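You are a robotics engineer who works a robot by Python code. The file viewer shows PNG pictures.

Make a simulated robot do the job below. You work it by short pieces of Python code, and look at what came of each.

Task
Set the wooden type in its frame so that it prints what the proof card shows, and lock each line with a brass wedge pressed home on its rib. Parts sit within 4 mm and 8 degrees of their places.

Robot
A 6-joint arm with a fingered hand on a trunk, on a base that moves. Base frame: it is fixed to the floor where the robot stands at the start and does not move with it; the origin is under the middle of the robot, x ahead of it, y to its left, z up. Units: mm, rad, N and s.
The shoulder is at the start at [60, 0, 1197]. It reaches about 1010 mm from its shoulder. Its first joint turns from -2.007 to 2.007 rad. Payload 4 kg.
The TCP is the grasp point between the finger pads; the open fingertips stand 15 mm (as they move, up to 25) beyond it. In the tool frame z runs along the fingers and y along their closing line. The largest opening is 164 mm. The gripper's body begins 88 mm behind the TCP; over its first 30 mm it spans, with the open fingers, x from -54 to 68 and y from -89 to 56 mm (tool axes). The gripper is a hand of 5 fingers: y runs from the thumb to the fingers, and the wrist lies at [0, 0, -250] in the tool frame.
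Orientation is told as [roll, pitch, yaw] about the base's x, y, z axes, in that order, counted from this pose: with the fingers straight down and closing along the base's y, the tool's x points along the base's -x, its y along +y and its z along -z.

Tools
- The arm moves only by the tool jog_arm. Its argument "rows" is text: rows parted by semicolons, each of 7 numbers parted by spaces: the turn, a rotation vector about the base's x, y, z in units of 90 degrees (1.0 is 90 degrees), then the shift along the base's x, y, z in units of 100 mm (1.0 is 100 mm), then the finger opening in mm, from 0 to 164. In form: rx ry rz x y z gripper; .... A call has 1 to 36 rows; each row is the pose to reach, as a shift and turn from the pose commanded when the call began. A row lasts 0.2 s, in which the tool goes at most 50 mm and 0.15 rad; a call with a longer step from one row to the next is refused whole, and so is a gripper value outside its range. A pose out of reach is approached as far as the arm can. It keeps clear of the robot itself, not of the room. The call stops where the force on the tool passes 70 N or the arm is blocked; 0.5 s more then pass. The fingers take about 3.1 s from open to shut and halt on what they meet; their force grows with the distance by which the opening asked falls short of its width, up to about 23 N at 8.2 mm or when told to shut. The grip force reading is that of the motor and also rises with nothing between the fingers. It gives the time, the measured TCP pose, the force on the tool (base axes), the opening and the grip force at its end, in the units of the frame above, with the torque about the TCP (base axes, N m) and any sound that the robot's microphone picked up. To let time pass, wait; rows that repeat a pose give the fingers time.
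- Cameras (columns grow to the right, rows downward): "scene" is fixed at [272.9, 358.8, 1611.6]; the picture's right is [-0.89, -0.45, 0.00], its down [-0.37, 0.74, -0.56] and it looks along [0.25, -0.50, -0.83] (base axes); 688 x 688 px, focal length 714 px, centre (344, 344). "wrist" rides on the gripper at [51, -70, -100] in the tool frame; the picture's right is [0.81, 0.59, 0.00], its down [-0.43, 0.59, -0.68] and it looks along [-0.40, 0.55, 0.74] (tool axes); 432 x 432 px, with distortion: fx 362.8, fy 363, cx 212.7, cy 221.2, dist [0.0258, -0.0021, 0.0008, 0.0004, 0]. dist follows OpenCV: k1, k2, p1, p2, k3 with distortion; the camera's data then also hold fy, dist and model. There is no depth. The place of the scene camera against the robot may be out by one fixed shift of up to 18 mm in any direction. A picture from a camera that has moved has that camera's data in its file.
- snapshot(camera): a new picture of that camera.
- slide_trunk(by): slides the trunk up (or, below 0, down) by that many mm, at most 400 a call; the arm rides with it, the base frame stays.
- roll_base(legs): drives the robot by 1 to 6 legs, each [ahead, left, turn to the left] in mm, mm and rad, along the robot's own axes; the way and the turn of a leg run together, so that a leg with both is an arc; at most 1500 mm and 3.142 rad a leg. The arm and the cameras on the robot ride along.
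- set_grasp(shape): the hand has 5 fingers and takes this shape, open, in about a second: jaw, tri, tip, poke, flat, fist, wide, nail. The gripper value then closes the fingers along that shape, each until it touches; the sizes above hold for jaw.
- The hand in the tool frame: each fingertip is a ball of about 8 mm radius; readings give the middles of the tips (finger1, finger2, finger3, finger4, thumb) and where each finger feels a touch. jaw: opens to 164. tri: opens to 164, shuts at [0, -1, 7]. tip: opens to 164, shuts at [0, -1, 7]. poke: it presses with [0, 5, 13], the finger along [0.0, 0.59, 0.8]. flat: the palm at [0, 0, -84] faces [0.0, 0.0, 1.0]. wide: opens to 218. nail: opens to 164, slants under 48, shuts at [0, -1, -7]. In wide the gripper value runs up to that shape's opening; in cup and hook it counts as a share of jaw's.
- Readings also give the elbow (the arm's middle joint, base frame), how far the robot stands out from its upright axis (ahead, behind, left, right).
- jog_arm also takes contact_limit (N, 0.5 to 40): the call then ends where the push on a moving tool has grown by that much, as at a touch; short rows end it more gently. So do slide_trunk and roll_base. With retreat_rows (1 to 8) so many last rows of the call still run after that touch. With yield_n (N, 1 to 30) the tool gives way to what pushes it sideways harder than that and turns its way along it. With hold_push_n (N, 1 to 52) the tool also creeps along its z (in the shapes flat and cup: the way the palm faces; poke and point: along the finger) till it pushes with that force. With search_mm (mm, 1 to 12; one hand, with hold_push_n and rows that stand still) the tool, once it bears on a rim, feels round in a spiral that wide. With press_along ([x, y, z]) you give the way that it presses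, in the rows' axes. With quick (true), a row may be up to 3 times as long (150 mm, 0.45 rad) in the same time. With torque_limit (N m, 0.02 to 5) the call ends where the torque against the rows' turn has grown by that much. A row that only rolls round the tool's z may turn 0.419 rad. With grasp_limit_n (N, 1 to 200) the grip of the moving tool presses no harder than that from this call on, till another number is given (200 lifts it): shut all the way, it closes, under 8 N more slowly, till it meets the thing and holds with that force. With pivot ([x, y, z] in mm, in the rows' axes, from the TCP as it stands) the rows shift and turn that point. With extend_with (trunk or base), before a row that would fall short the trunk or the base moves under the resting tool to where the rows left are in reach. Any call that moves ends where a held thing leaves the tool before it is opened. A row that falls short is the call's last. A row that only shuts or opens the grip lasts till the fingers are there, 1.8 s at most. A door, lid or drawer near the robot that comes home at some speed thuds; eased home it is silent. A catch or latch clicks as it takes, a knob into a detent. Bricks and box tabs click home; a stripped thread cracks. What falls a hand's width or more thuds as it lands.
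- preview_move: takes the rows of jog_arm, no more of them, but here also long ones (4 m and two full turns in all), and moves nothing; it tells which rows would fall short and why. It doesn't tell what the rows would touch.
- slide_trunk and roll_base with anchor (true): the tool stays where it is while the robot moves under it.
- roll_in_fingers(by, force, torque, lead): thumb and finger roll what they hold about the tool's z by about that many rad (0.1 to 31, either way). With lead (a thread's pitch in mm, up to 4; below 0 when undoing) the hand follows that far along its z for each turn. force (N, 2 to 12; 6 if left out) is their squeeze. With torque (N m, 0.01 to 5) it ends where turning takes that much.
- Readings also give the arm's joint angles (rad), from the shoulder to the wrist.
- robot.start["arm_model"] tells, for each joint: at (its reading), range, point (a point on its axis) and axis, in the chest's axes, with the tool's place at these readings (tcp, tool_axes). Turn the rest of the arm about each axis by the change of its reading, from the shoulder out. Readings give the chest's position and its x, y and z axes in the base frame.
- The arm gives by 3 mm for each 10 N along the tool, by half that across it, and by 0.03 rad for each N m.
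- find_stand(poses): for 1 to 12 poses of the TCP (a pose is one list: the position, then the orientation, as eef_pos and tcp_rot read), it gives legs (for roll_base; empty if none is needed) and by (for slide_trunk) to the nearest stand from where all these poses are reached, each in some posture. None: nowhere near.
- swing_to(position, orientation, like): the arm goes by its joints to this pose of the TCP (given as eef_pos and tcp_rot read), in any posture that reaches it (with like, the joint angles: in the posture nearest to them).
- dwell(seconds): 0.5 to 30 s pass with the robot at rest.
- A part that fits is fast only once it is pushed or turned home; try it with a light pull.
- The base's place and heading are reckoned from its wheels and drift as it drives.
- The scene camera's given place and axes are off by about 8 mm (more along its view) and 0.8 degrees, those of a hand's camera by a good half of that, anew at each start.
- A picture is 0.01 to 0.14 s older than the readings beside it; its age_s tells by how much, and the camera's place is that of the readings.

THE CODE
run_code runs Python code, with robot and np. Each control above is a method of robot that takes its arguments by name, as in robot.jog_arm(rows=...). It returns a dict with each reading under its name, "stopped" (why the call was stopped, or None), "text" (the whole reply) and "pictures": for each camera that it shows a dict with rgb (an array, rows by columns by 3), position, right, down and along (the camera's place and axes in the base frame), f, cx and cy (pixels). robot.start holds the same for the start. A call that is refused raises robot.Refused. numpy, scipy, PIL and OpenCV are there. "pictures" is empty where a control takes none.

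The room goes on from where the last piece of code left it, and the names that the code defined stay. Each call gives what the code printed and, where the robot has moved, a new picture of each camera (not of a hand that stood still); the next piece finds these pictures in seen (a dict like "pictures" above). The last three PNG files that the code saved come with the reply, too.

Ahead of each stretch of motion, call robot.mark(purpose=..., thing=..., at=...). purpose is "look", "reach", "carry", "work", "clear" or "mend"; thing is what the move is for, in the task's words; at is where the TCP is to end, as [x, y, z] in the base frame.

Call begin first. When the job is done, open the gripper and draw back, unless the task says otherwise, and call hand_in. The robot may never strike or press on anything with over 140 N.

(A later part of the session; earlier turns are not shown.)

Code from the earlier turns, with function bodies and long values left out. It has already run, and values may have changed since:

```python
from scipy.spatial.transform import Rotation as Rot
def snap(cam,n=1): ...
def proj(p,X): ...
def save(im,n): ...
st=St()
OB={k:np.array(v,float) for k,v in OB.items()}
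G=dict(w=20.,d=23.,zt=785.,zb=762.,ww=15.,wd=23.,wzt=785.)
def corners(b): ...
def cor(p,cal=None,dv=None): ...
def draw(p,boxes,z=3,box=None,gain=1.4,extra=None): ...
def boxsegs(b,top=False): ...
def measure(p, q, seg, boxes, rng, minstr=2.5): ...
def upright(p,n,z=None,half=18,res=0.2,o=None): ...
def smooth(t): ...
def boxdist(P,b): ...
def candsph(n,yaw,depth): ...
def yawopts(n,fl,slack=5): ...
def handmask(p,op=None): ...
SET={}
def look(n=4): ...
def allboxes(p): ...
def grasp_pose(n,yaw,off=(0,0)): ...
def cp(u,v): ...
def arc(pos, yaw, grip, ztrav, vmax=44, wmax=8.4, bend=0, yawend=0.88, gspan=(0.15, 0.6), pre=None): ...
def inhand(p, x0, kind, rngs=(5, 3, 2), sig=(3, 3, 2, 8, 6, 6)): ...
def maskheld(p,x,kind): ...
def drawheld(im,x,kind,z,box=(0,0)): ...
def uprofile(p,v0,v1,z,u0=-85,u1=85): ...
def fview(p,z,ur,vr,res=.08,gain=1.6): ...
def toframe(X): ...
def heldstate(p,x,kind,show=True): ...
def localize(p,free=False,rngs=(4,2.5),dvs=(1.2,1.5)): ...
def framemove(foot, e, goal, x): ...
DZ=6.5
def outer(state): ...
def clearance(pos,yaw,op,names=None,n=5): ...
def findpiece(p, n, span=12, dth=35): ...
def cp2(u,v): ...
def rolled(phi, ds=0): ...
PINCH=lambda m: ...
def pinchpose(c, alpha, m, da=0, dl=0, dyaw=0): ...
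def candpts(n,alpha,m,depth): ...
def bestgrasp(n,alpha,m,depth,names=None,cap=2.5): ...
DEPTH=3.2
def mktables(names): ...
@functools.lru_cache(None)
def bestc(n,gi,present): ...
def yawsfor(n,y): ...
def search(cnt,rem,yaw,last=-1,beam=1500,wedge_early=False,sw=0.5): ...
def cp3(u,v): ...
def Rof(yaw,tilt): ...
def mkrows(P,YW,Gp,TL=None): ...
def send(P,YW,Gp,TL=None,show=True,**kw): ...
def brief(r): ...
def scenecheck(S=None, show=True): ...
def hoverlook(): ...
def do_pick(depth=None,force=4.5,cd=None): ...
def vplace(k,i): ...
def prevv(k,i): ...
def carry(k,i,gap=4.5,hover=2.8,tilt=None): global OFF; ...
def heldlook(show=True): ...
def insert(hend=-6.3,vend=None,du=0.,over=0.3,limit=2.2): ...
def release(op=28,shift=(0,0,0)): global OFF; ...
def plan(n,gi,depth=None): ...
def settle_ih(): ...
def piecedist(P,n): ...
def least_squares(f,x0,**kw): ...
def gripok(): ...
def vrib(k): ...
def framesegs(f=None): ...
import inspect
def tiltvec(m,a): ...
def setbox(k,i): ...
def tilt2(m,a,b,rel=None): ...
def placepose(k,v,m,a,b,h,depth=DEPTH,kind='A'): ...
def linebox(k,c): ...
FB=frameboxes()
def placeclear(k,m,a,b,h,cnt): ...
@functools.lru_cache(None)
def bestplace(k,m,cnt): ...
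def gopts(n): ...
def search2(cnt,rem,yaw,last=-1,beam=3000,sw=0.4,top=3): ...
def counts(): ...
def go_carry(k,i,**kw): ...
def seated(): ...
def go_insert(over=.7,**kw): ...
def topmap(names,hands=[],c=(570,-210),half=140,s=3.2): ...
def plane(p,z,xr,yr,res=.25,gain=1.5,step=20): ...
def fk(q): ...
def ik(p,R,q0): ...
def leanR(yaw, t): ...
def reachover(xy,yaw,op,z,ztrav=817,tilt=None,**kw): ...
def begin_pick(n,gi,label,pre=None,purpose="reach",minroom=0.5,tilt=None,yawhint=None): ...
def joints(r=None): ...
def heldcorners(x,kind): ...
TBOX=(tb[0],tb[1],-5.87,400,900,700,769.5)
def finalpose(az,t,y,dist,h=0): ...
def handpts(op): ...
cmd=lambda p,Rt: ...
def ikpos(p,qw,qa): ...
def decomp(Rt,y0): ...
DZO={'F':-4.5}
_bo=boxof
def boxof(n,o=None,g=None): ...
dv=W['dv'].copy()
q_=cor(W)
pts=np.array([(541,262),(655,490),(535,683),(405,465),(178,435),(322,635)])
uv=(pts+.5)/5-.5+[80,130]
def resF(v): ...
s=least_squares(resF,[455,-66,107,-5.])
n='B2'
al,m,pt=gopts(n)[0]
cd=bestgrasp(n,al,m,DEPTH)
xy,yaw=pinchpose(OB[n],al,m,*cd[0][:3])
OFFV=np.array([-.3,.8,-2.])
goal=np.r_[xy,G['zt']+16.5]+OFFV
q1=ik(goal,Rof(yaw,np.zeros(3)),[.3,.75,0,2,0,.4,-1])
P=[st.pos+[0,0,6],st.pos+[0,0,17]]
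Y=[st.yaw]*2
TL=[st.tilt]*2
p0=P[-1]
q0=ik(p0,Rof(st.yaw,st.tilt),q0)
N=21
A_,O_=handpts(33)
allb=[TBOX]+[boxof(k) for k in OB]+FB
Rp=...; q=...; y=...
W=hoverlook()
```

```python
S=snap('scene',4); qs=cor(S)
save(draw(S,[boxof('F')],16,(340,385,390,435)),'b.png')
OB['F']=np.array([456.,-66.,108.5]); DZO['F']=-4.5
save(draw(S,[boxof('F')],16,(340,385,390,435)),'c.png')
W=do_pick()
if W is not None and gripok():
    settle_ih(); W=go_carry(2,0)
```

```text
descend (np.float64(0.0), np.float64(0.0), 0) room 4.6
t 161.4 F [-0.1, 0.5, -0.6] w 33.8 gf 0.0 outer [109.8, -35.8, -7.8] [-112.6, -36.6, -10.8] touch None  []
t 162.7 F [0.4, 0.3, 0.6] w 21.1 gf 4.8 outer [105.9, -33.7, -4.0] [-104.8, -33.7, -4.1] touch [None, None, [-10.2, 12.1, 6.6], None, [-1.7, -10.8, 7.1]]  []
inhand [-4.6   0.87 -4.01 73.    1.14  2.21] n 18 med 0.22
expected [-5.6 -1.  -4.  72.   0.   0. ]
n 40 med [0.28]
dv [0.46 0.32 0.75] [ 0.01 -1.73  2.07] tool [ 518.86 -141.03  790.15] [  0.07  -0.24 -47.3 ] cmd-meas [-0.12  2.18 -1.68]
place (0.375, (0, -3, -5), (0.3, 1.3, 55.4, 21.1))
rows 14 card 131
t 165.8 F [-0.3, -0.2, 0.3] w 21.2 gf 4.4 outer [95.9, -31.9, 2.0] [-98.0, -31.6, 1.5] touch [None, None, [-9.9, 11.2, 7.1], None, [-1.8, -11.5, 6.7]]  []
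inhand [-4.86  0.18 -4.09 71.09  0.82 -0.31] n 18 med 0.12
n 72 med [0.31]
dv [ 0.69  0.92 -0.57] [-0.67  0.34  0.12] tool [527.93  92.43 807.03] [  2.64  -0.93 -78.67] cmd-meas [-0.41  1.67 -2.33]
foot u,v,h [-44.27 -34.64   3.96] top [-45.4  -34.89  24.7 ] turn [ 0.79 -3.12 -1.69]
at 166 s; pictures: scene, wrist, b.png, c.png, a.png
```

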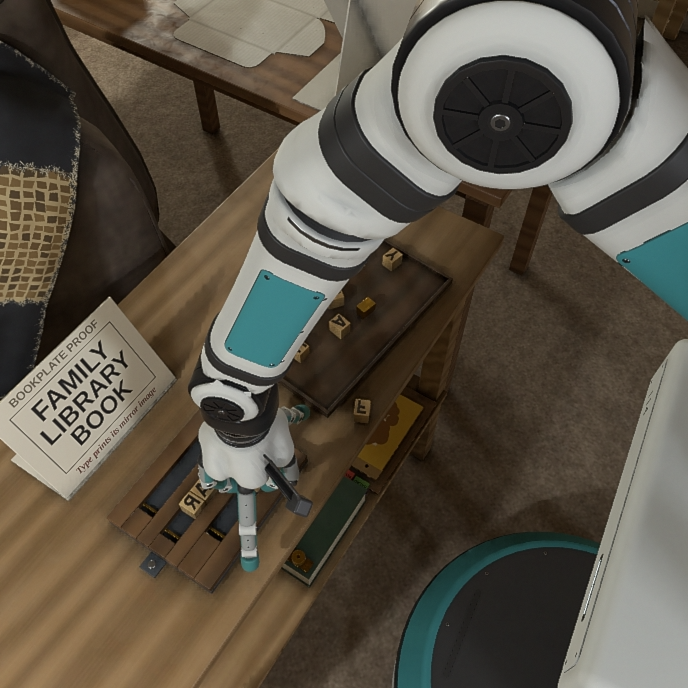

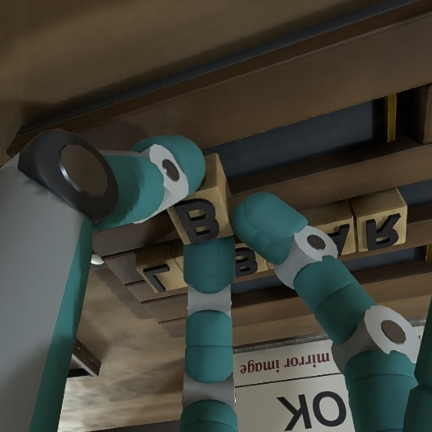

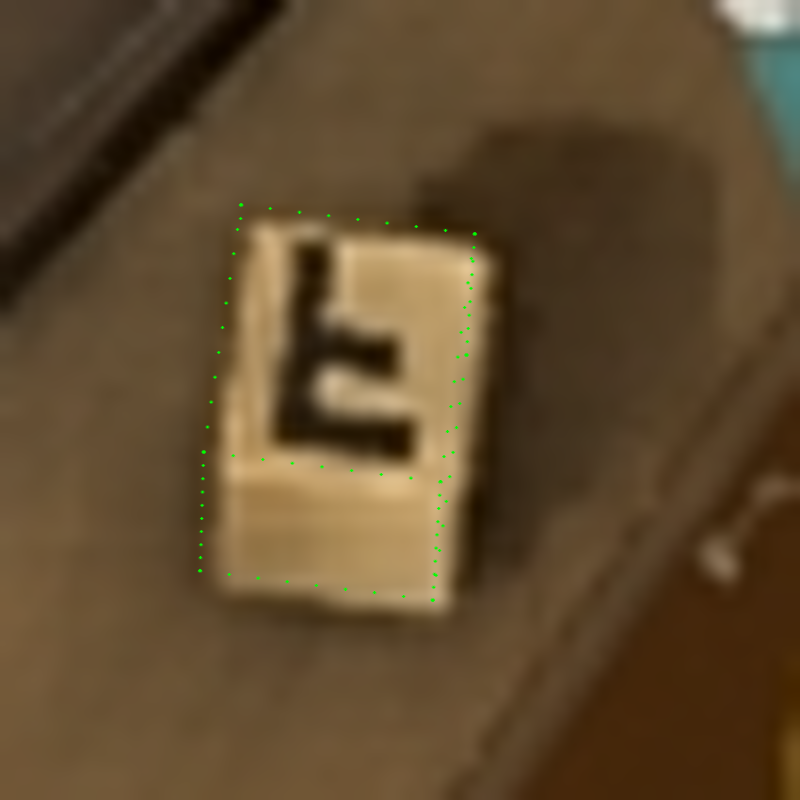

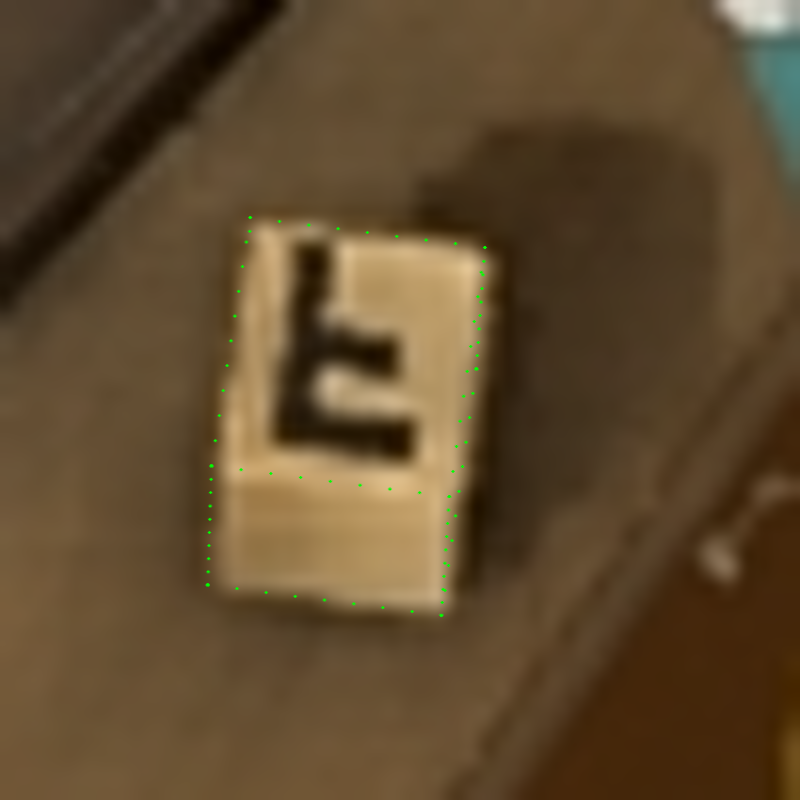

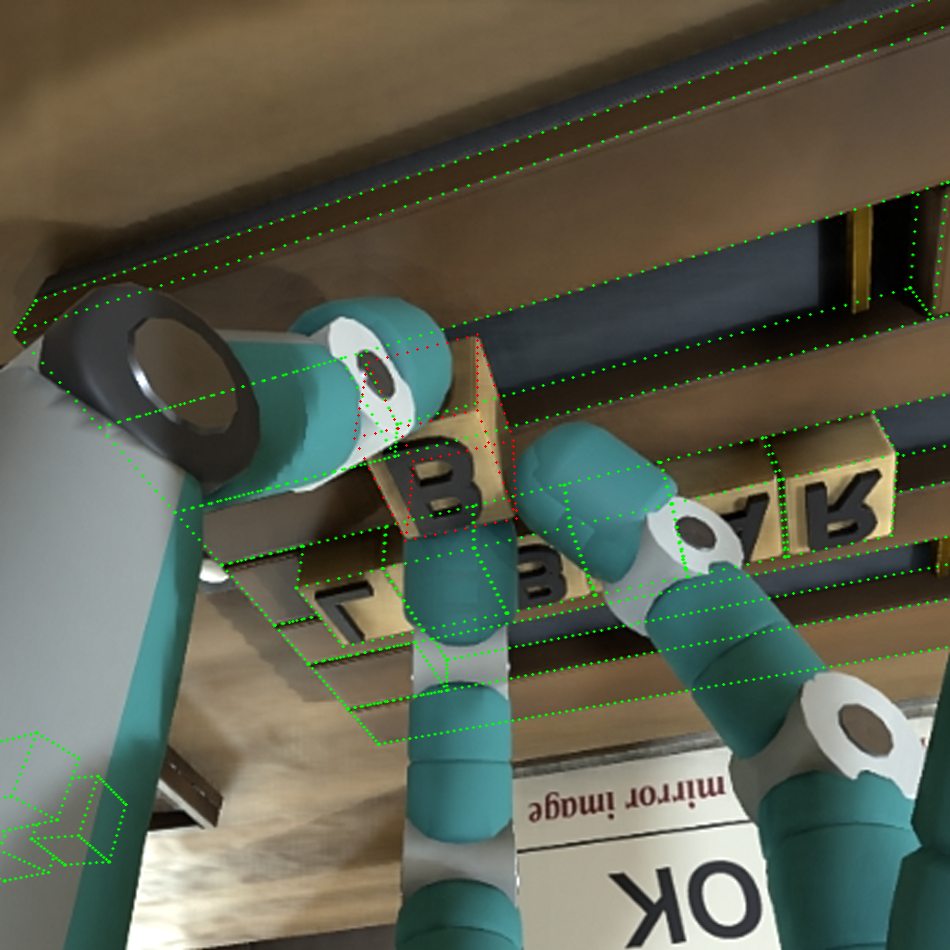

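```python
W=go_insert()
if seated(): W=release(30,(-1.3,0,0.3))
```

```text
t 167.7 F [0.9, 0.8, 1.1] w 21.3 gf 4.5 outer [95.9, -30.8, 1.1] [-98.0, -31.6, 1.5] touch [None, None, [-10.2, 10.7, 6.1], None, [-2.0, -12.5, 8.0]]  []
rows 8
inhand [-4.86  0.02 -4.14 71.14  1.88 -0.14] n 18 med 0.13
n 63 med [0.29]
dv [ 0.35 -0.17  0.13] [-0.22 -0.01  0.74] tool [527.88  87.6  797.55] [  2.85  -0.86 -76.79] cmd-meas [-0.79  0.87 -1.82]
foot u,v,h [-43.86 -38.99  -5.47] top [-44.98 -39.71  15.26] turn [ 1.99 -3.12  0.24]
t 169.2 F [-0.1, 0.7, 0.5] w 30.4 gf 0.1 outer [108.7, -35.6, -8.0] [-107.2, -34.9, -6.5] touch None  []
n 77 med [0.33]
dv [0.99 0.2  0.46] [ 0.21  0.42 -0.24] tool [526.93  88.02 797.46] [  2.89  -0.9  -76.73] cmd-meas [-1.13  0.59 -1.43]
B2 set at u,v [-44.51 -39.08] wanted -44 -39.5 turn 0.6
at 169 s; pictures: scene, wrist, a.png, c.png
```

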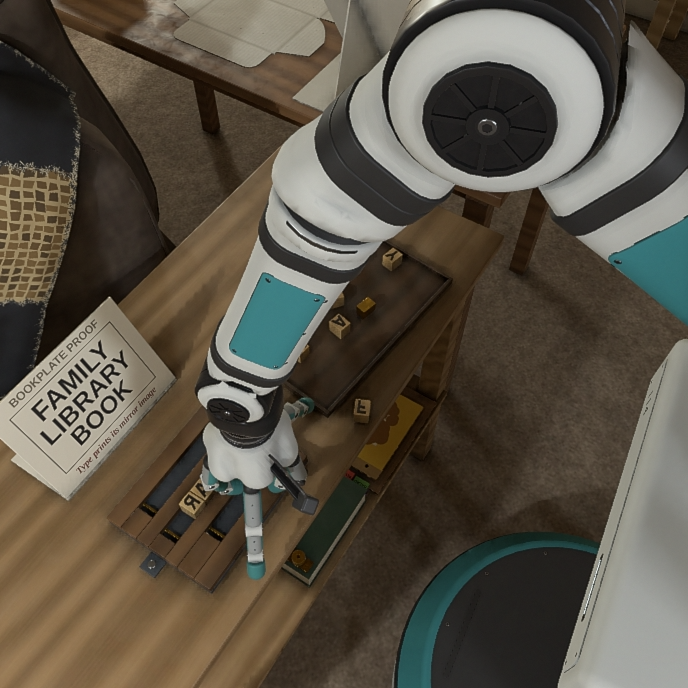

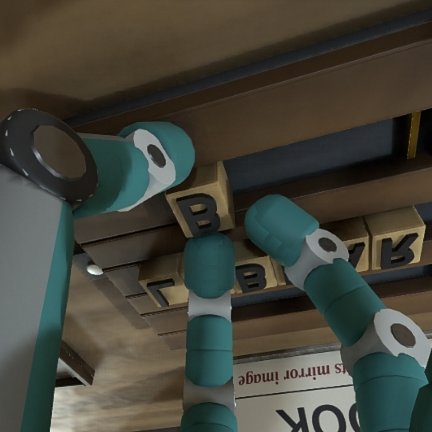

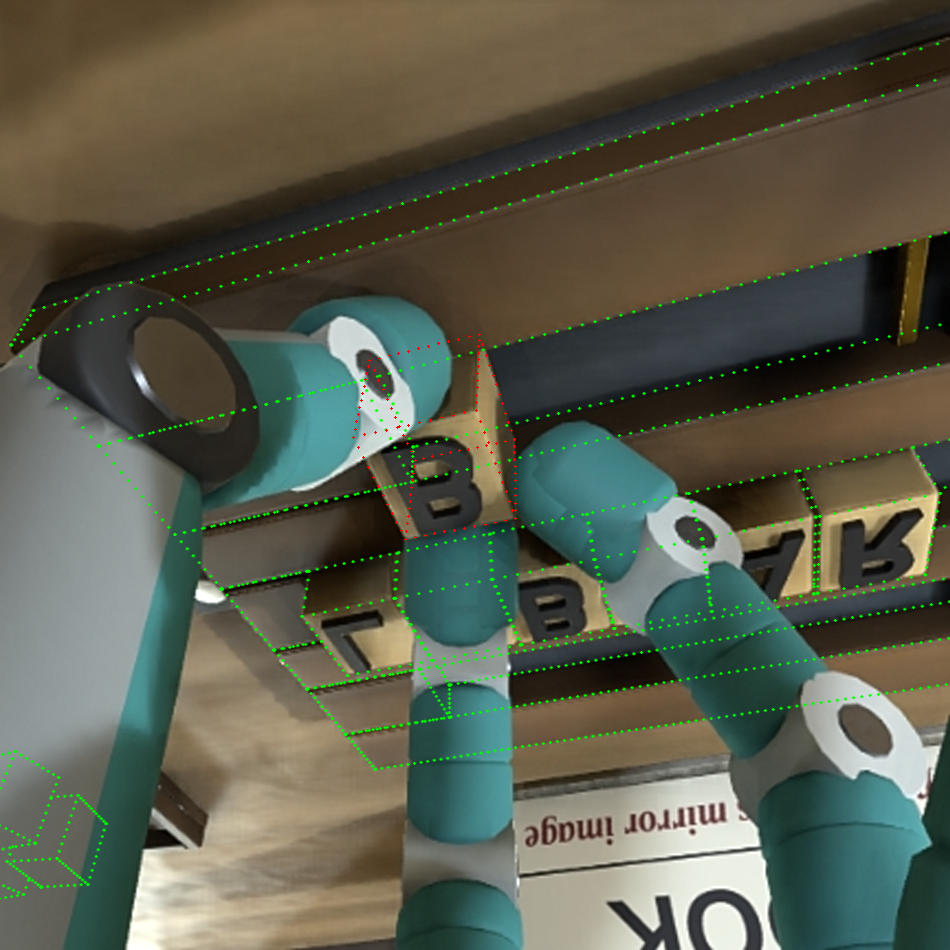

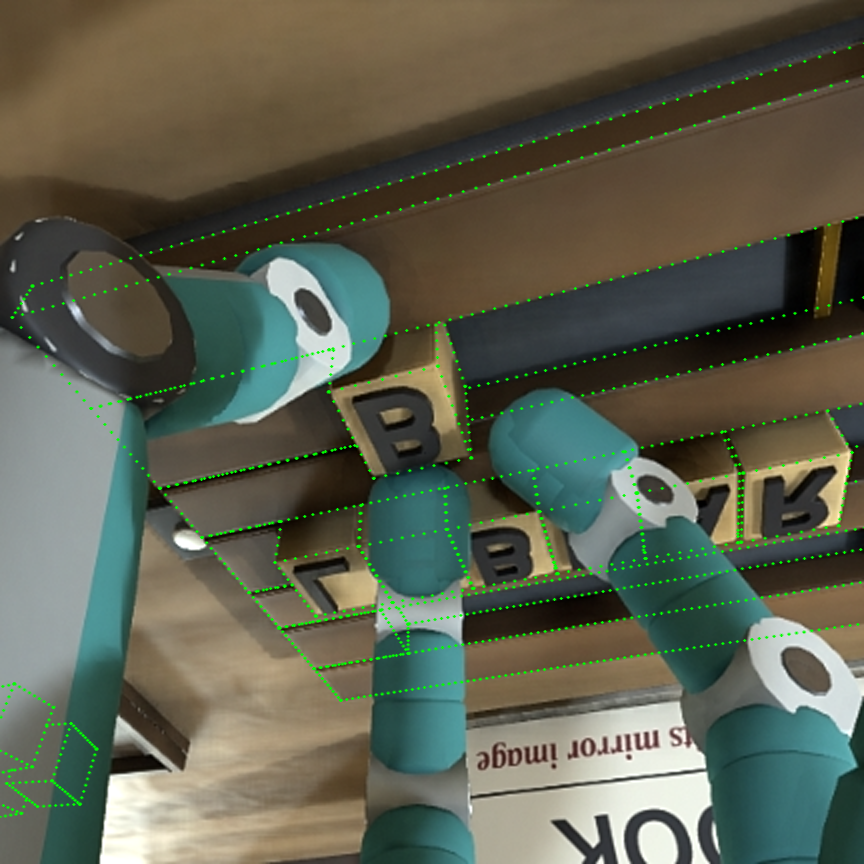

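```python
W=begin_pick('F',0,'wooden type F')
def edgefit(views,n,x0,rngs=(4,2.5)):
    x=np.array(x0,float)
    for rg in rngs:
        DZO[n]=x[3]; obs=[]
        for vi,p in enumerate(views):
            b=boxof(n,x[:3]); q=cor(p)
            for k,sg in enumerate(boxsegs(b)):
                for m in measure(p,q,sg,[b],rg): obs.append((vi,k)+m)
        def res(v):
            DZO[n]=v[3]; sg=boxsegs(boxof(n,v[:3])); e=np.array([((proj(cor(views[o[0]]),sg[o[1]][0]+o[2]*(sg[o[1]][1]-sg[o[1]][0]))-o[3])@o[4])*min(1,o[5]/8) for o in obs])/.6
            return np.r_[np.sign(e)*np.sqrt(2*np.log1p(e*e/2)),(v-x0)/5]
        x=least_squares(res,x).x
    DZO[n]=x[3]; print(n,x,len(obs)); return x
xf=edgefit([W,S],'F',np.r_[OB['F'],-4.5]); OB['F']=xf[:3].copy()
save(draw(W,[boxof('F')],5,(120,90,300,270)),'b.png'); save(upright(W,'F',z=791),'c.png')
```

```text
F plan (array([ 0.,  0.,  0., 31.]), np.float64(3.2), np.float64(58.8), np.float64(56.1)) yaw 36
rows 20 card 116
t 173.6 F [-0.5, 0.0, 0.0] w 30.4 gf 0.0 outer [113.1, -37.1, -10.2] [-108.4, -34.5, -7.6] touch None  []
n 45 med [0.37]
dv [ 0.25  1.32 -0.26] [-0.35 -0.15 -0.06] tool [449.22 -67.62 810.07] [ 0.04  0.02 36.89] cmd-meas [ 0.48 -0.31 -0.82]
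F shift [-0.52 -2.18  0.57]
F [455.5  -67.08 108.94  -5.87] 29
at 174 s; pictures: scene, wrist, a.png, b.png, c.png
```

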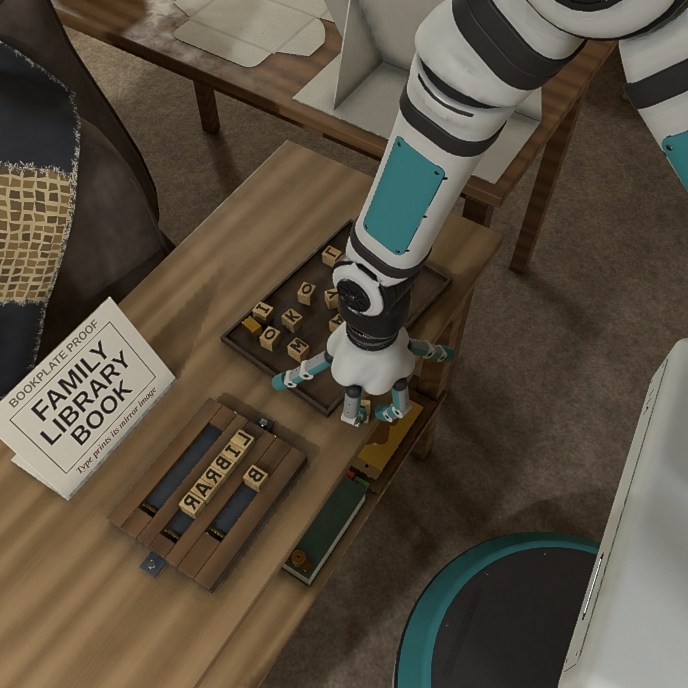

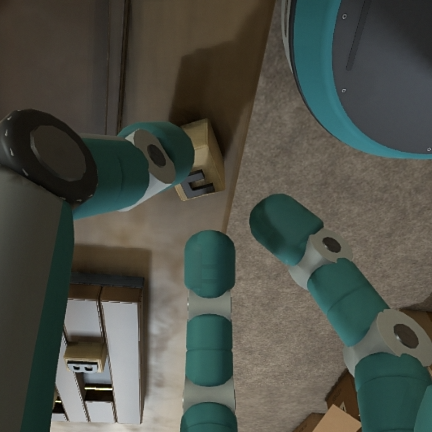

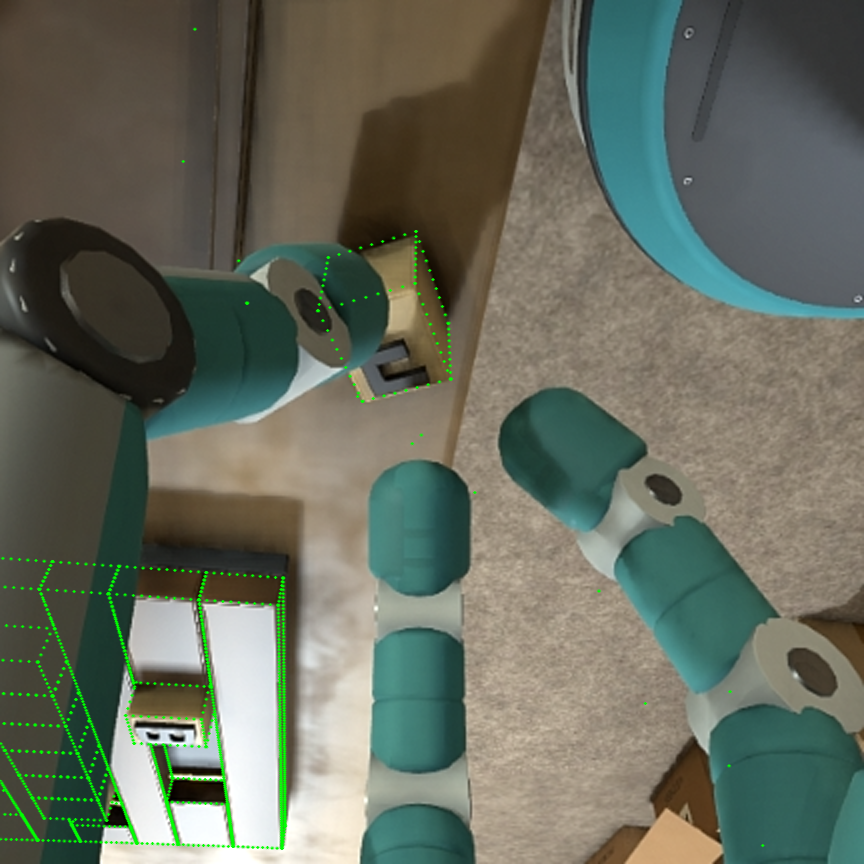

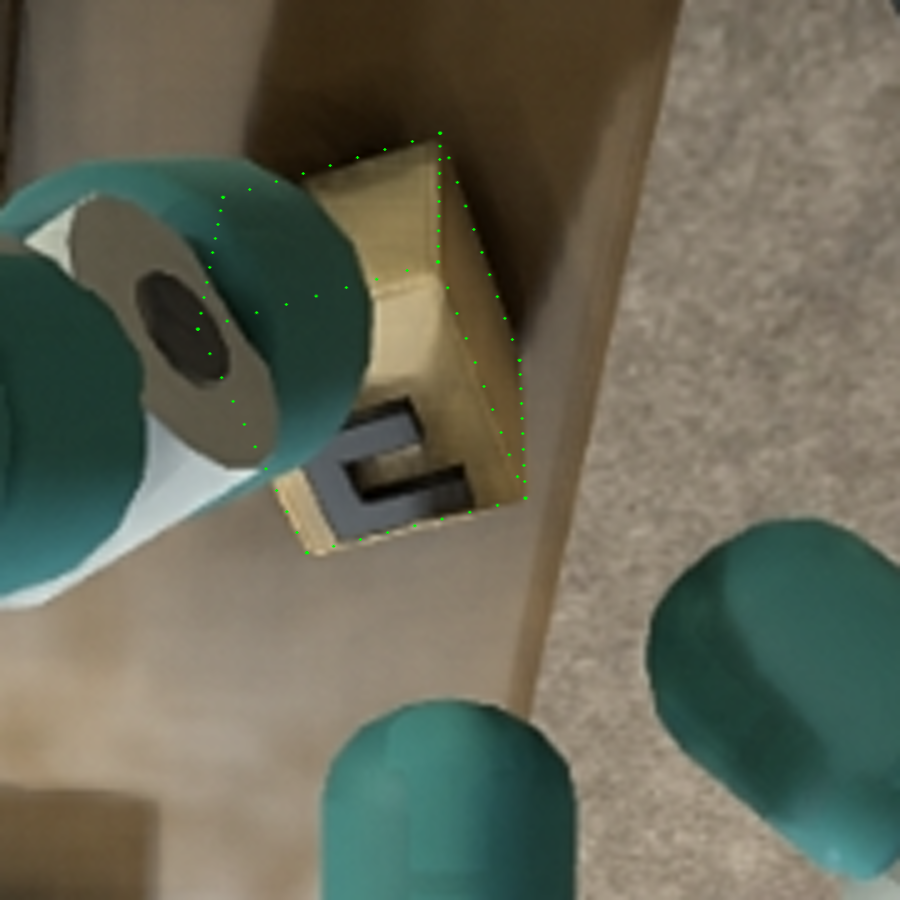

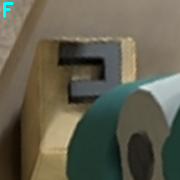

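```python
W=do_pick()
if W is not None and gripok():
    settle_ih(); W=go_carry(0,0)
```

```text
descend (np.float64(0.0), np.float64(0.0), 0) room 3.0
t 175.4 F [0.5, 0.1, -0.1] w 30.4 gf 0.1 outer [113.1, -37.1, -10.2] [-108.4, -34.5, -7.6] touch None  []
t 176.5 F [0.1, -1.2, -0.1] w 23.6 gf 4.3 outer [103.3, -34.5, -3.6] [-103.8, -34.3, -3.3] touch [None, None, [-9.4, 10.2, 5.8], None, [-2.2, -12.1, 6.0]]  []
inhand [-5.52 -0.25 -4.51 73.53  2.19  0.77] n 24 med 0.17
expected [-5.6 -1.  -4.  72.   0.   0. ]
n 22 med [0.32]
dv [ 0.07 -0.1   0.06] [-0.24  0.04 -0.05] tool [450.4  -69.88 784.25] [ 0.09  0.03 36.8 ] cmd-meas [ 1.06  1.94 -1.38]
place (0.789, (0, 5, -4), (0.0, 1.6, 2.2, 14.8))
rows 24 card 62
t 181.6 F [-0.1, 0.1, -0.8] w 22.7 gf 4.8 outer [96.2, -31.5, 0.4] [-95.4, -31.8, 1.0] touch [None, None, [-9.1, 9.4, 5.4], None, [-1.4, -12.0, 6.1]]  []
inhand [-5.56 -0.23 -4.38 72.89  1.12  0.24] n 21 med 0.34
n 68 med [0.44]
dv [-0.28  1.04  0.05] [-0.96  0.3   0.4 ] tool [615.94  65.21 806.29] [ -4.99   1.5  -79.21] cmd-meas [ 1.55  0.64 -0.73]
foot u,v,h [ 43.32 -53.38   3.36] top [ 45.28 -53.79  24.03] turn [ 1.08  5.44 -0.39]
at 182 s; pictures: scene, wrist, a.png
```

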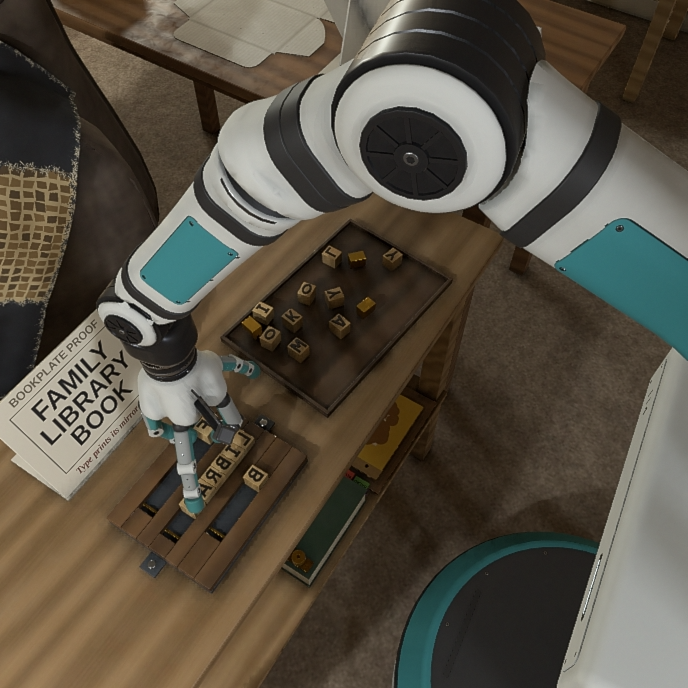

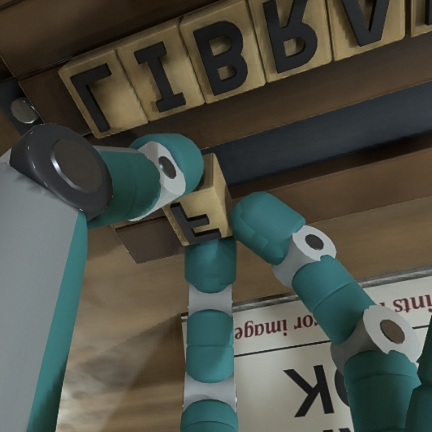

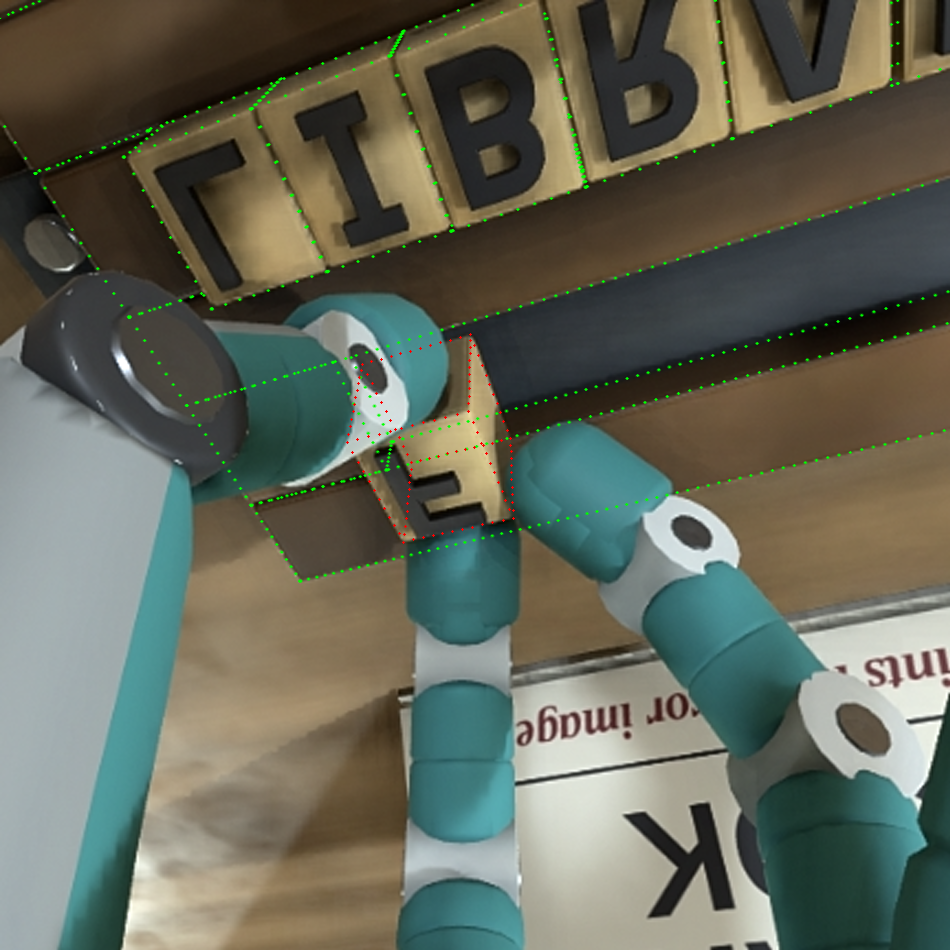

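```python
W=go_insert()
if seated(): W=release(30,(1.3,0,0.3))
```

```text
t 183.4 F [-1.7, 0.5, 0.2] w 22.7 gf 5.0 outer [95.3, -31.3, 1.7] [-95.4, -31.8, 1.0] touch [None, None, [-9.9, 9.8, 6.4], None, [-1.5, -12.6, 6.0]]  []
rows 7
inhand [-5.83 -0.32 -4.52 72.7   3.61  0.71] n 22 med 0.29
n 53 med [0.41]
dv [-0.93 -0.28  0.97] [-0.65  0.66 -0.95] tool [617.22  57.95 798.21] [ -5.01   1.59 -78.71] cmd-meas [ 0.21  1.05 -0.01]
foot u,v,h [ 45.2  -59.83  -4.54] top [ 47.36 -61.15  16.08] turn [ 3.64  5.97 -0.07]
t 184.9 F [-0.9, -0.4, 0.0] w 30.3 gf 0.0 outer [109.4, -34.6, -7.6] [-108.6, -35.3, -7.5] touch None  []
n 63 med [0.56]
dv [-0.77 -0.04 -0.07] [-0.95  2.02 -1.29] tool [618.48  57.61 799.4 ] [ -4.89   1.48 -78.8 ] cmd-meas [ 0.24  1.25 -0.89]
F set at u,v [ 43.87 -59.07] wanted 44 -59.5 turn 0.3
at 185 s; pictures: scene, wrist, a.png, c.png
```

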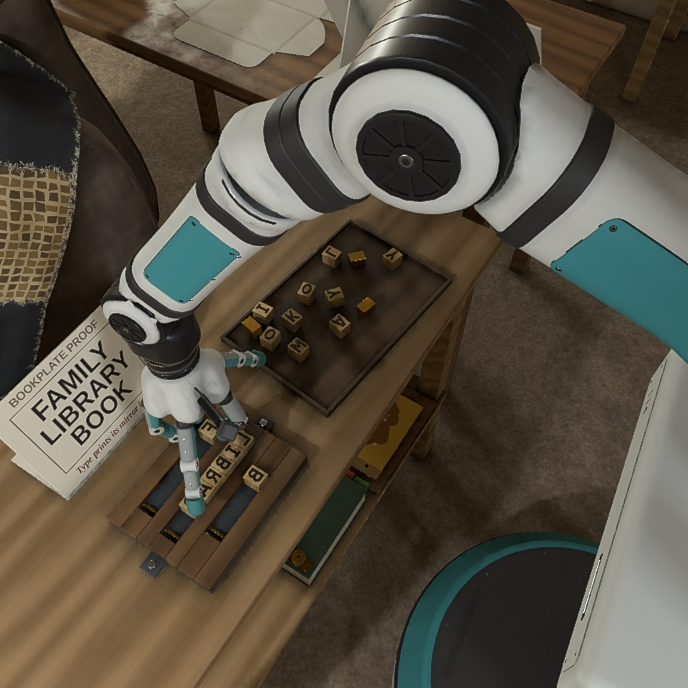

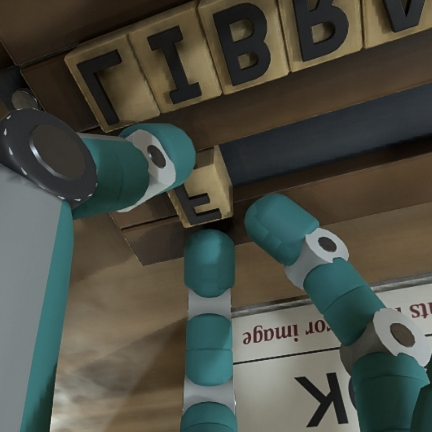

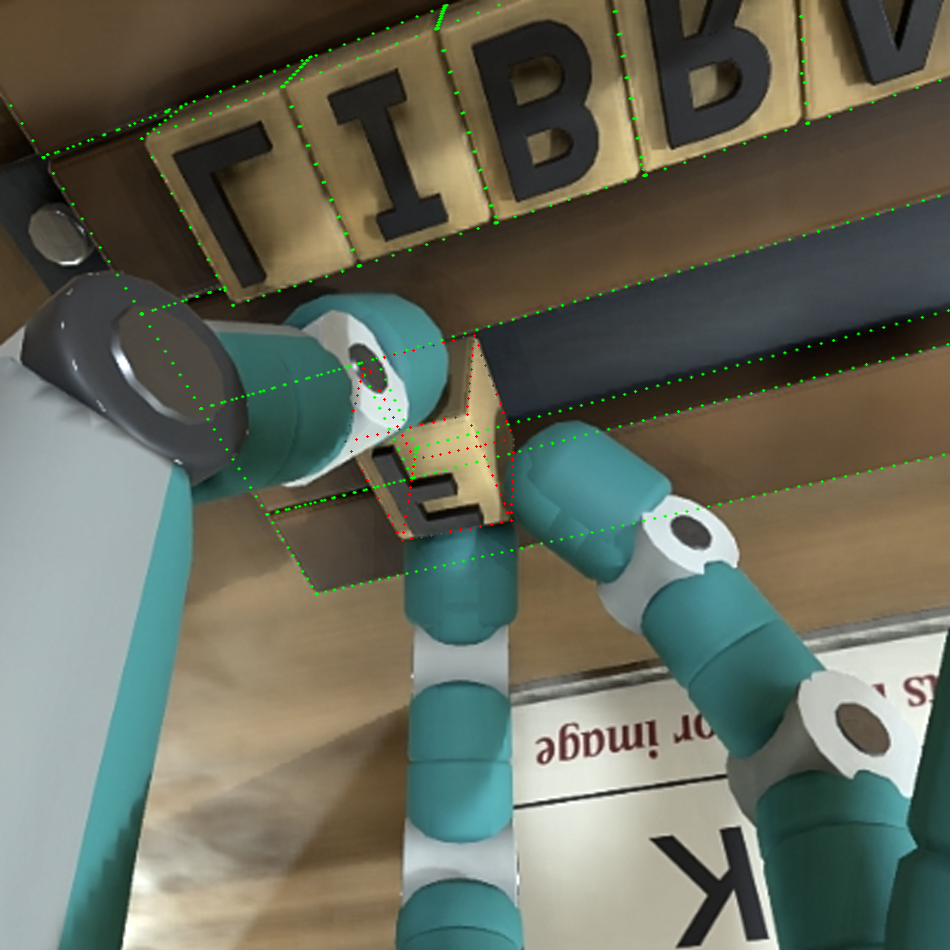

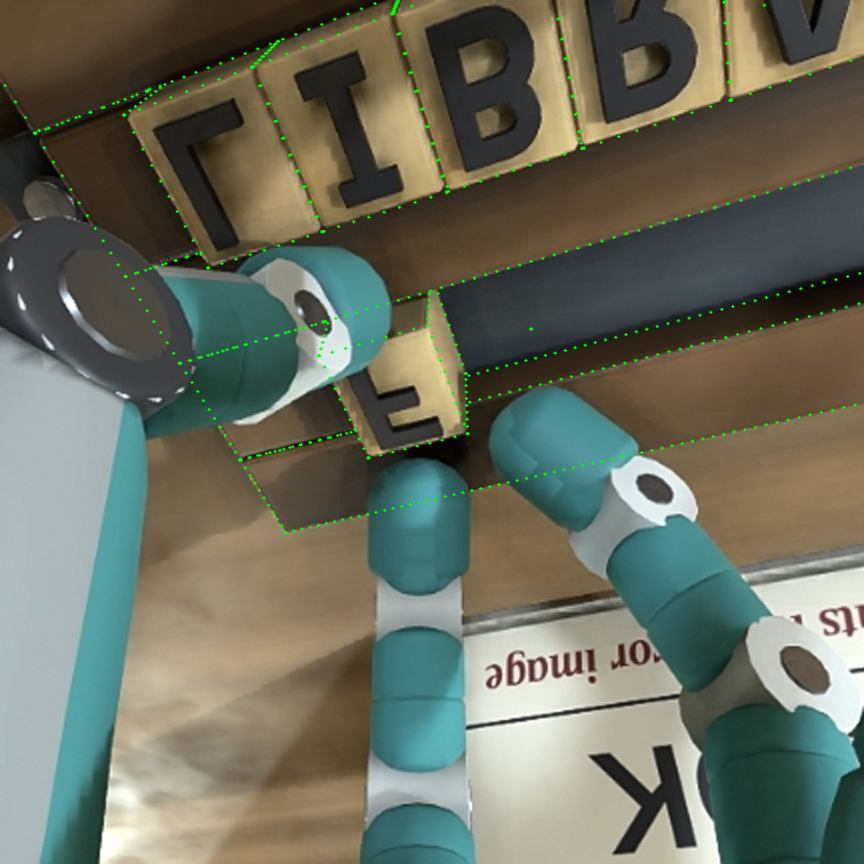

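```python
S=scenecheck(); save(draw(S,[boxof(n) for n in OB if n not in SET],4.5,(220,220,430,380)),'a.png')
rem=[n for n in OB if n not in SET]; TB=mktables(rem); bestc.cache_clear()
res=search2(counts(),rem,st.yaw,0,top=3)
for b in res[:1]:
    print(round(b[0],1))
    for s in b[5]: print(s)
```

```text
weak in scene: {'R1': np.int64(2)}
27.2
('A1', 0, 1, 1, -126, 66, 1.9, 9.0, 9.0, (0.0, -1.0, 0.0, 29.0), (0, 3, -5), (0.3, 1.3, 55.3, 21.1))
('M', 0, 2, 1, 51, 66, 1.8, 3.7, -0.4, (3.0, -2.0, -8.0, 33.0), (0, 3, -5), (0.3, 1.3, 35.6, 13.8))
('O2', 2, 1, 2, 22, -78, 1.7, 9.0, 9.0, (0.0, 2.0, 0.0, 29.0), (0, -3, -5), (0.3, 1.3, 39.7, 13.8))
('Y1', 1, 6, 0, -24, -78, 2.3, 9.0, 8.3, (0.0, 0.0, 0.0, 29.0), (5, 0, -4), (50.5, 1.2, 3.7, 18.7))
('I1', 0, 3, 3, -115, 66, 1.5, 9.0, 9.0, (3.0, -3.0, -4.0, 31.0), (0, 3, -5), (0.3, 1.3, 16.1, 8.5))
('O1', 2, 2, 2, 27, -78, 2.1, 9.0, 9.0, (1.0, -3.0, 12.0, 31.0), (0, -3, -5), (0.3, 1.3, 28.4, 8.5))
('K', 2, 3, 0, -266, -78, 2.3, 9.0, 9.0, (0.0, 0.0, 0.0, 29.0), (0, -3, -5), (0.3, 1.3, 16.1, 8.5))
('L1', 0, 4, 1, -119, 66, 2.0, 9.0, 9.0, (3.0, -3.0, -4.0, 33.0), (5, 3, -5), (0.3, 0.8, 3.8, 14.5))
('Y2', 0, 5, 0, 1, -78, 2.3, 9.0, 9.0, (0.0, 0.0, 0.0, 29.0), (5, 5, -3), (0.6, 0.9, 4.7, 20.9))
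('W2', 1, 7, 0, -30, -78, 2.1, 9.0, 9.0, (0.0, 0.0, 0.0, 29.0), (5, 0, -4), (11.8, 0.8, 3.4, 18.4))
('W1', 2, 4, 0, -90, -78, 2.1, 9.0, 9.0, (0.0, 0.0, 0.0, 29.0), (3, -3, -4), (0.7, 2.0, 2.2, 14.1))
('W3', 0, 6, 1, -38, 66, 2.1, 9.0, 9.0, (0.0, 0.0, 0.0, 29.0), (5, 3, -4), (0.5, 1.5, 3.3, 15.2))
at 185 s; pictures: a.png
```

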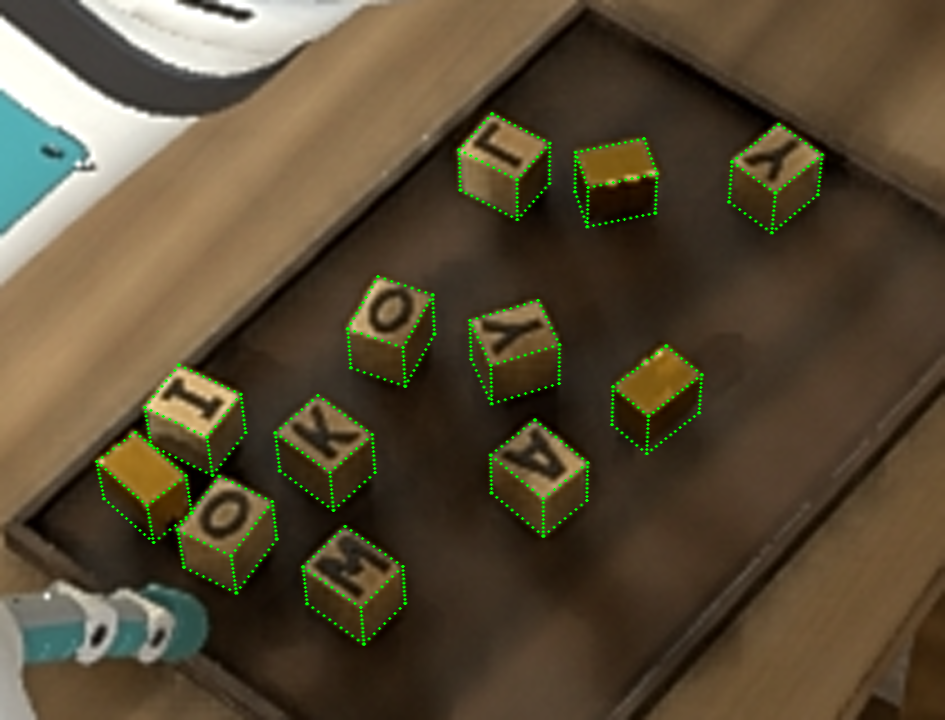

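```python
OFF=np.array([0.,.8,-1.8])
W=begin_pick('A1',1,'wooden type A'); save(upright(W,'A1'),'b.png')
```

```text
A1 plan (array([ 0.,  0., -4., 31.]), np.float64(2.6), np.float64(24.5), np.float64(6.8)) yaw -130
rows 11 card 60
t 187.7 F [0.2, 0.3, -0.1] w 32.4 gf 0.1 outer [111.1, -35.8, -8.6] [-113.0, -36.4, -10.9] touch None  []
n 85 med [0.29]
dv [-0.13 -0.98  0.06] [0.65 0.15 0.82] tool [ 542.31 -179.45  809.45] [   0.08    0.23 -129.88] cmd-meas [-1.31  0.83 -0.44]
A1 shift [-0.38 -0.05 -0.29]
at 188 s; pictures: scene, wrist, a.png, b.png
```

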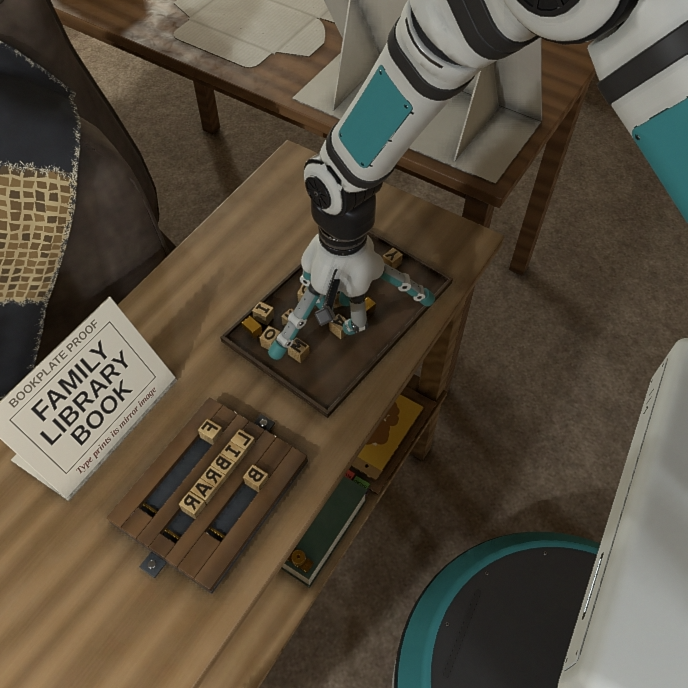

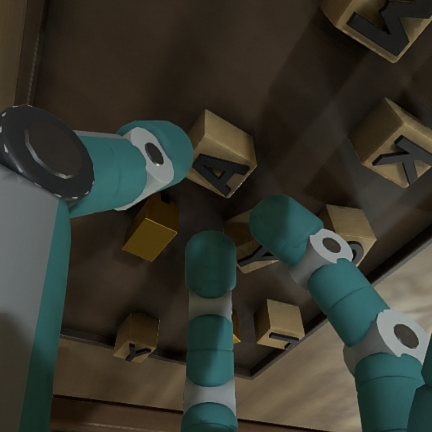

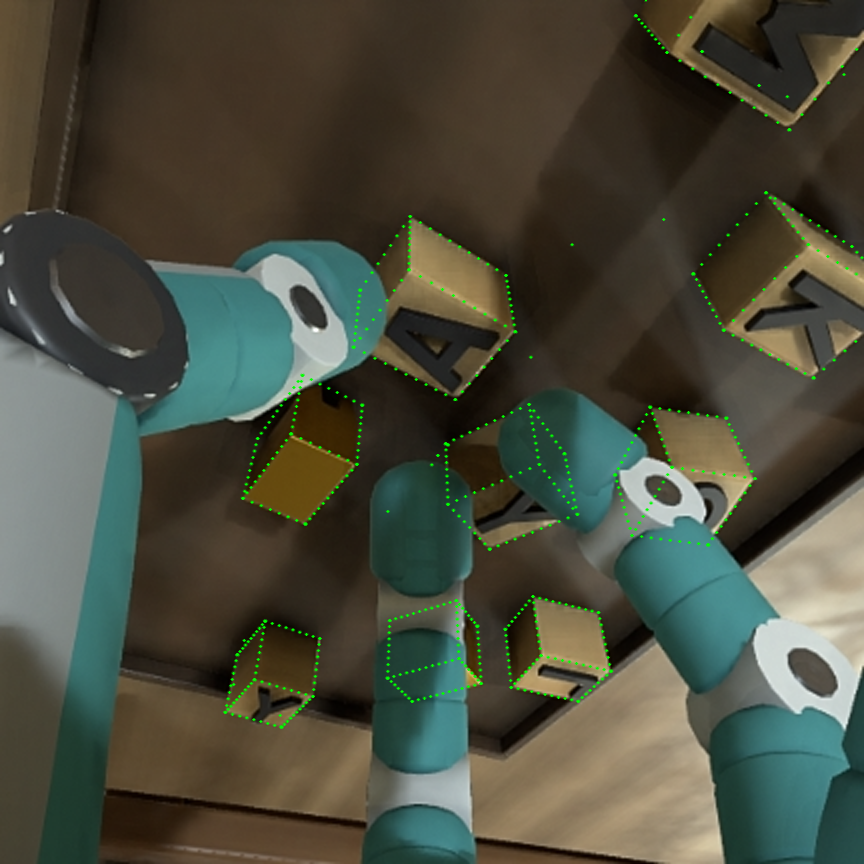

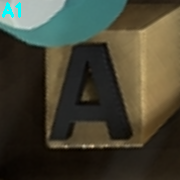

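```python
src=inspect.getsource(carry).replace("    r=send(P,Y,Gp,TL)\n","    if min(cardgap(p,y) for p,y in zip(P,Y))<6 or len(P)>36: print('too near the card or too long, not moving'); return None\n    r=send(P,Y,Gp,TL)\n")
exec(src); CARRYSRC=src
W=do_pick()
if W is not None and gripok():
    settle_ih(); W=go_carry(0,1)
```

```text
descend (np.float64(-1.0), np.float64(0.0), np.float64(-2.0)) room 2.4
t 189.1 F [0.5, -0.6, 0.0] w 32.4 gf 0.1 outer [111.1, -35.8, -8.6] [-113.0, -36.4, -10.9] touch None  []
t 190.2 F [-0.4, 0.4, 0.1] w 26.9 gf 4.2 outer [110.3, -35.8, -9.2] [-112.8, -35.8, -10.1] touch [None, [9.2, 10.2, 6.9], None, None, [2.1, -12.9, 4.6]]  []
inhand [  5.7   -1.76  -2.65 -72.31  -0.5   -0.5 ] n 25 med 0.21
expected [  5.6  -1.   -4.  -72.    0.    0. ]
n 63 med [0.28]
dv [ 0.13  0.3  -0.02] [ 0.91 -1.29  1.4 ] tool [ 539.51 -180.23  791.5 ] [   0.      0.09 -127.07] cmd-meas [ 0.29  1.38 -1.76]
place (0.375, (0, 3, -5), (0.3, 1.3, 55.3, 21.1))
rows 36 card 35
t 197.7 F [0.1, 0.6, -0.1] w 24.1 gf 4.1 outer [95.0, -30.8, 2.4] [-96.3, -31.2, 2.2] touch [None, [8.7, 9.3, 6.2], None, None, [1.6, -12.8, 5.4]]  []
inhand [  5.6   -1.68  -2.72 -72.13   0.44  -0.25] n 19 med 0.22
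n 104 med [0.5]
dv [-0.63  1.61 -0.23] [-0.65 -0.43 -2.06] tool [618.49  85.81 806.99] [ 2.82  1.11 66.47] cmd-meas [ 1.24  0.31 -0.91]
foot u,v,h [ 42.98 -33.39   2.48] top [ 43.99 -33.48  23.23] turn [0.25 2.77 0.17]
at 198 s; pictures: scene, wrist, a.png
```

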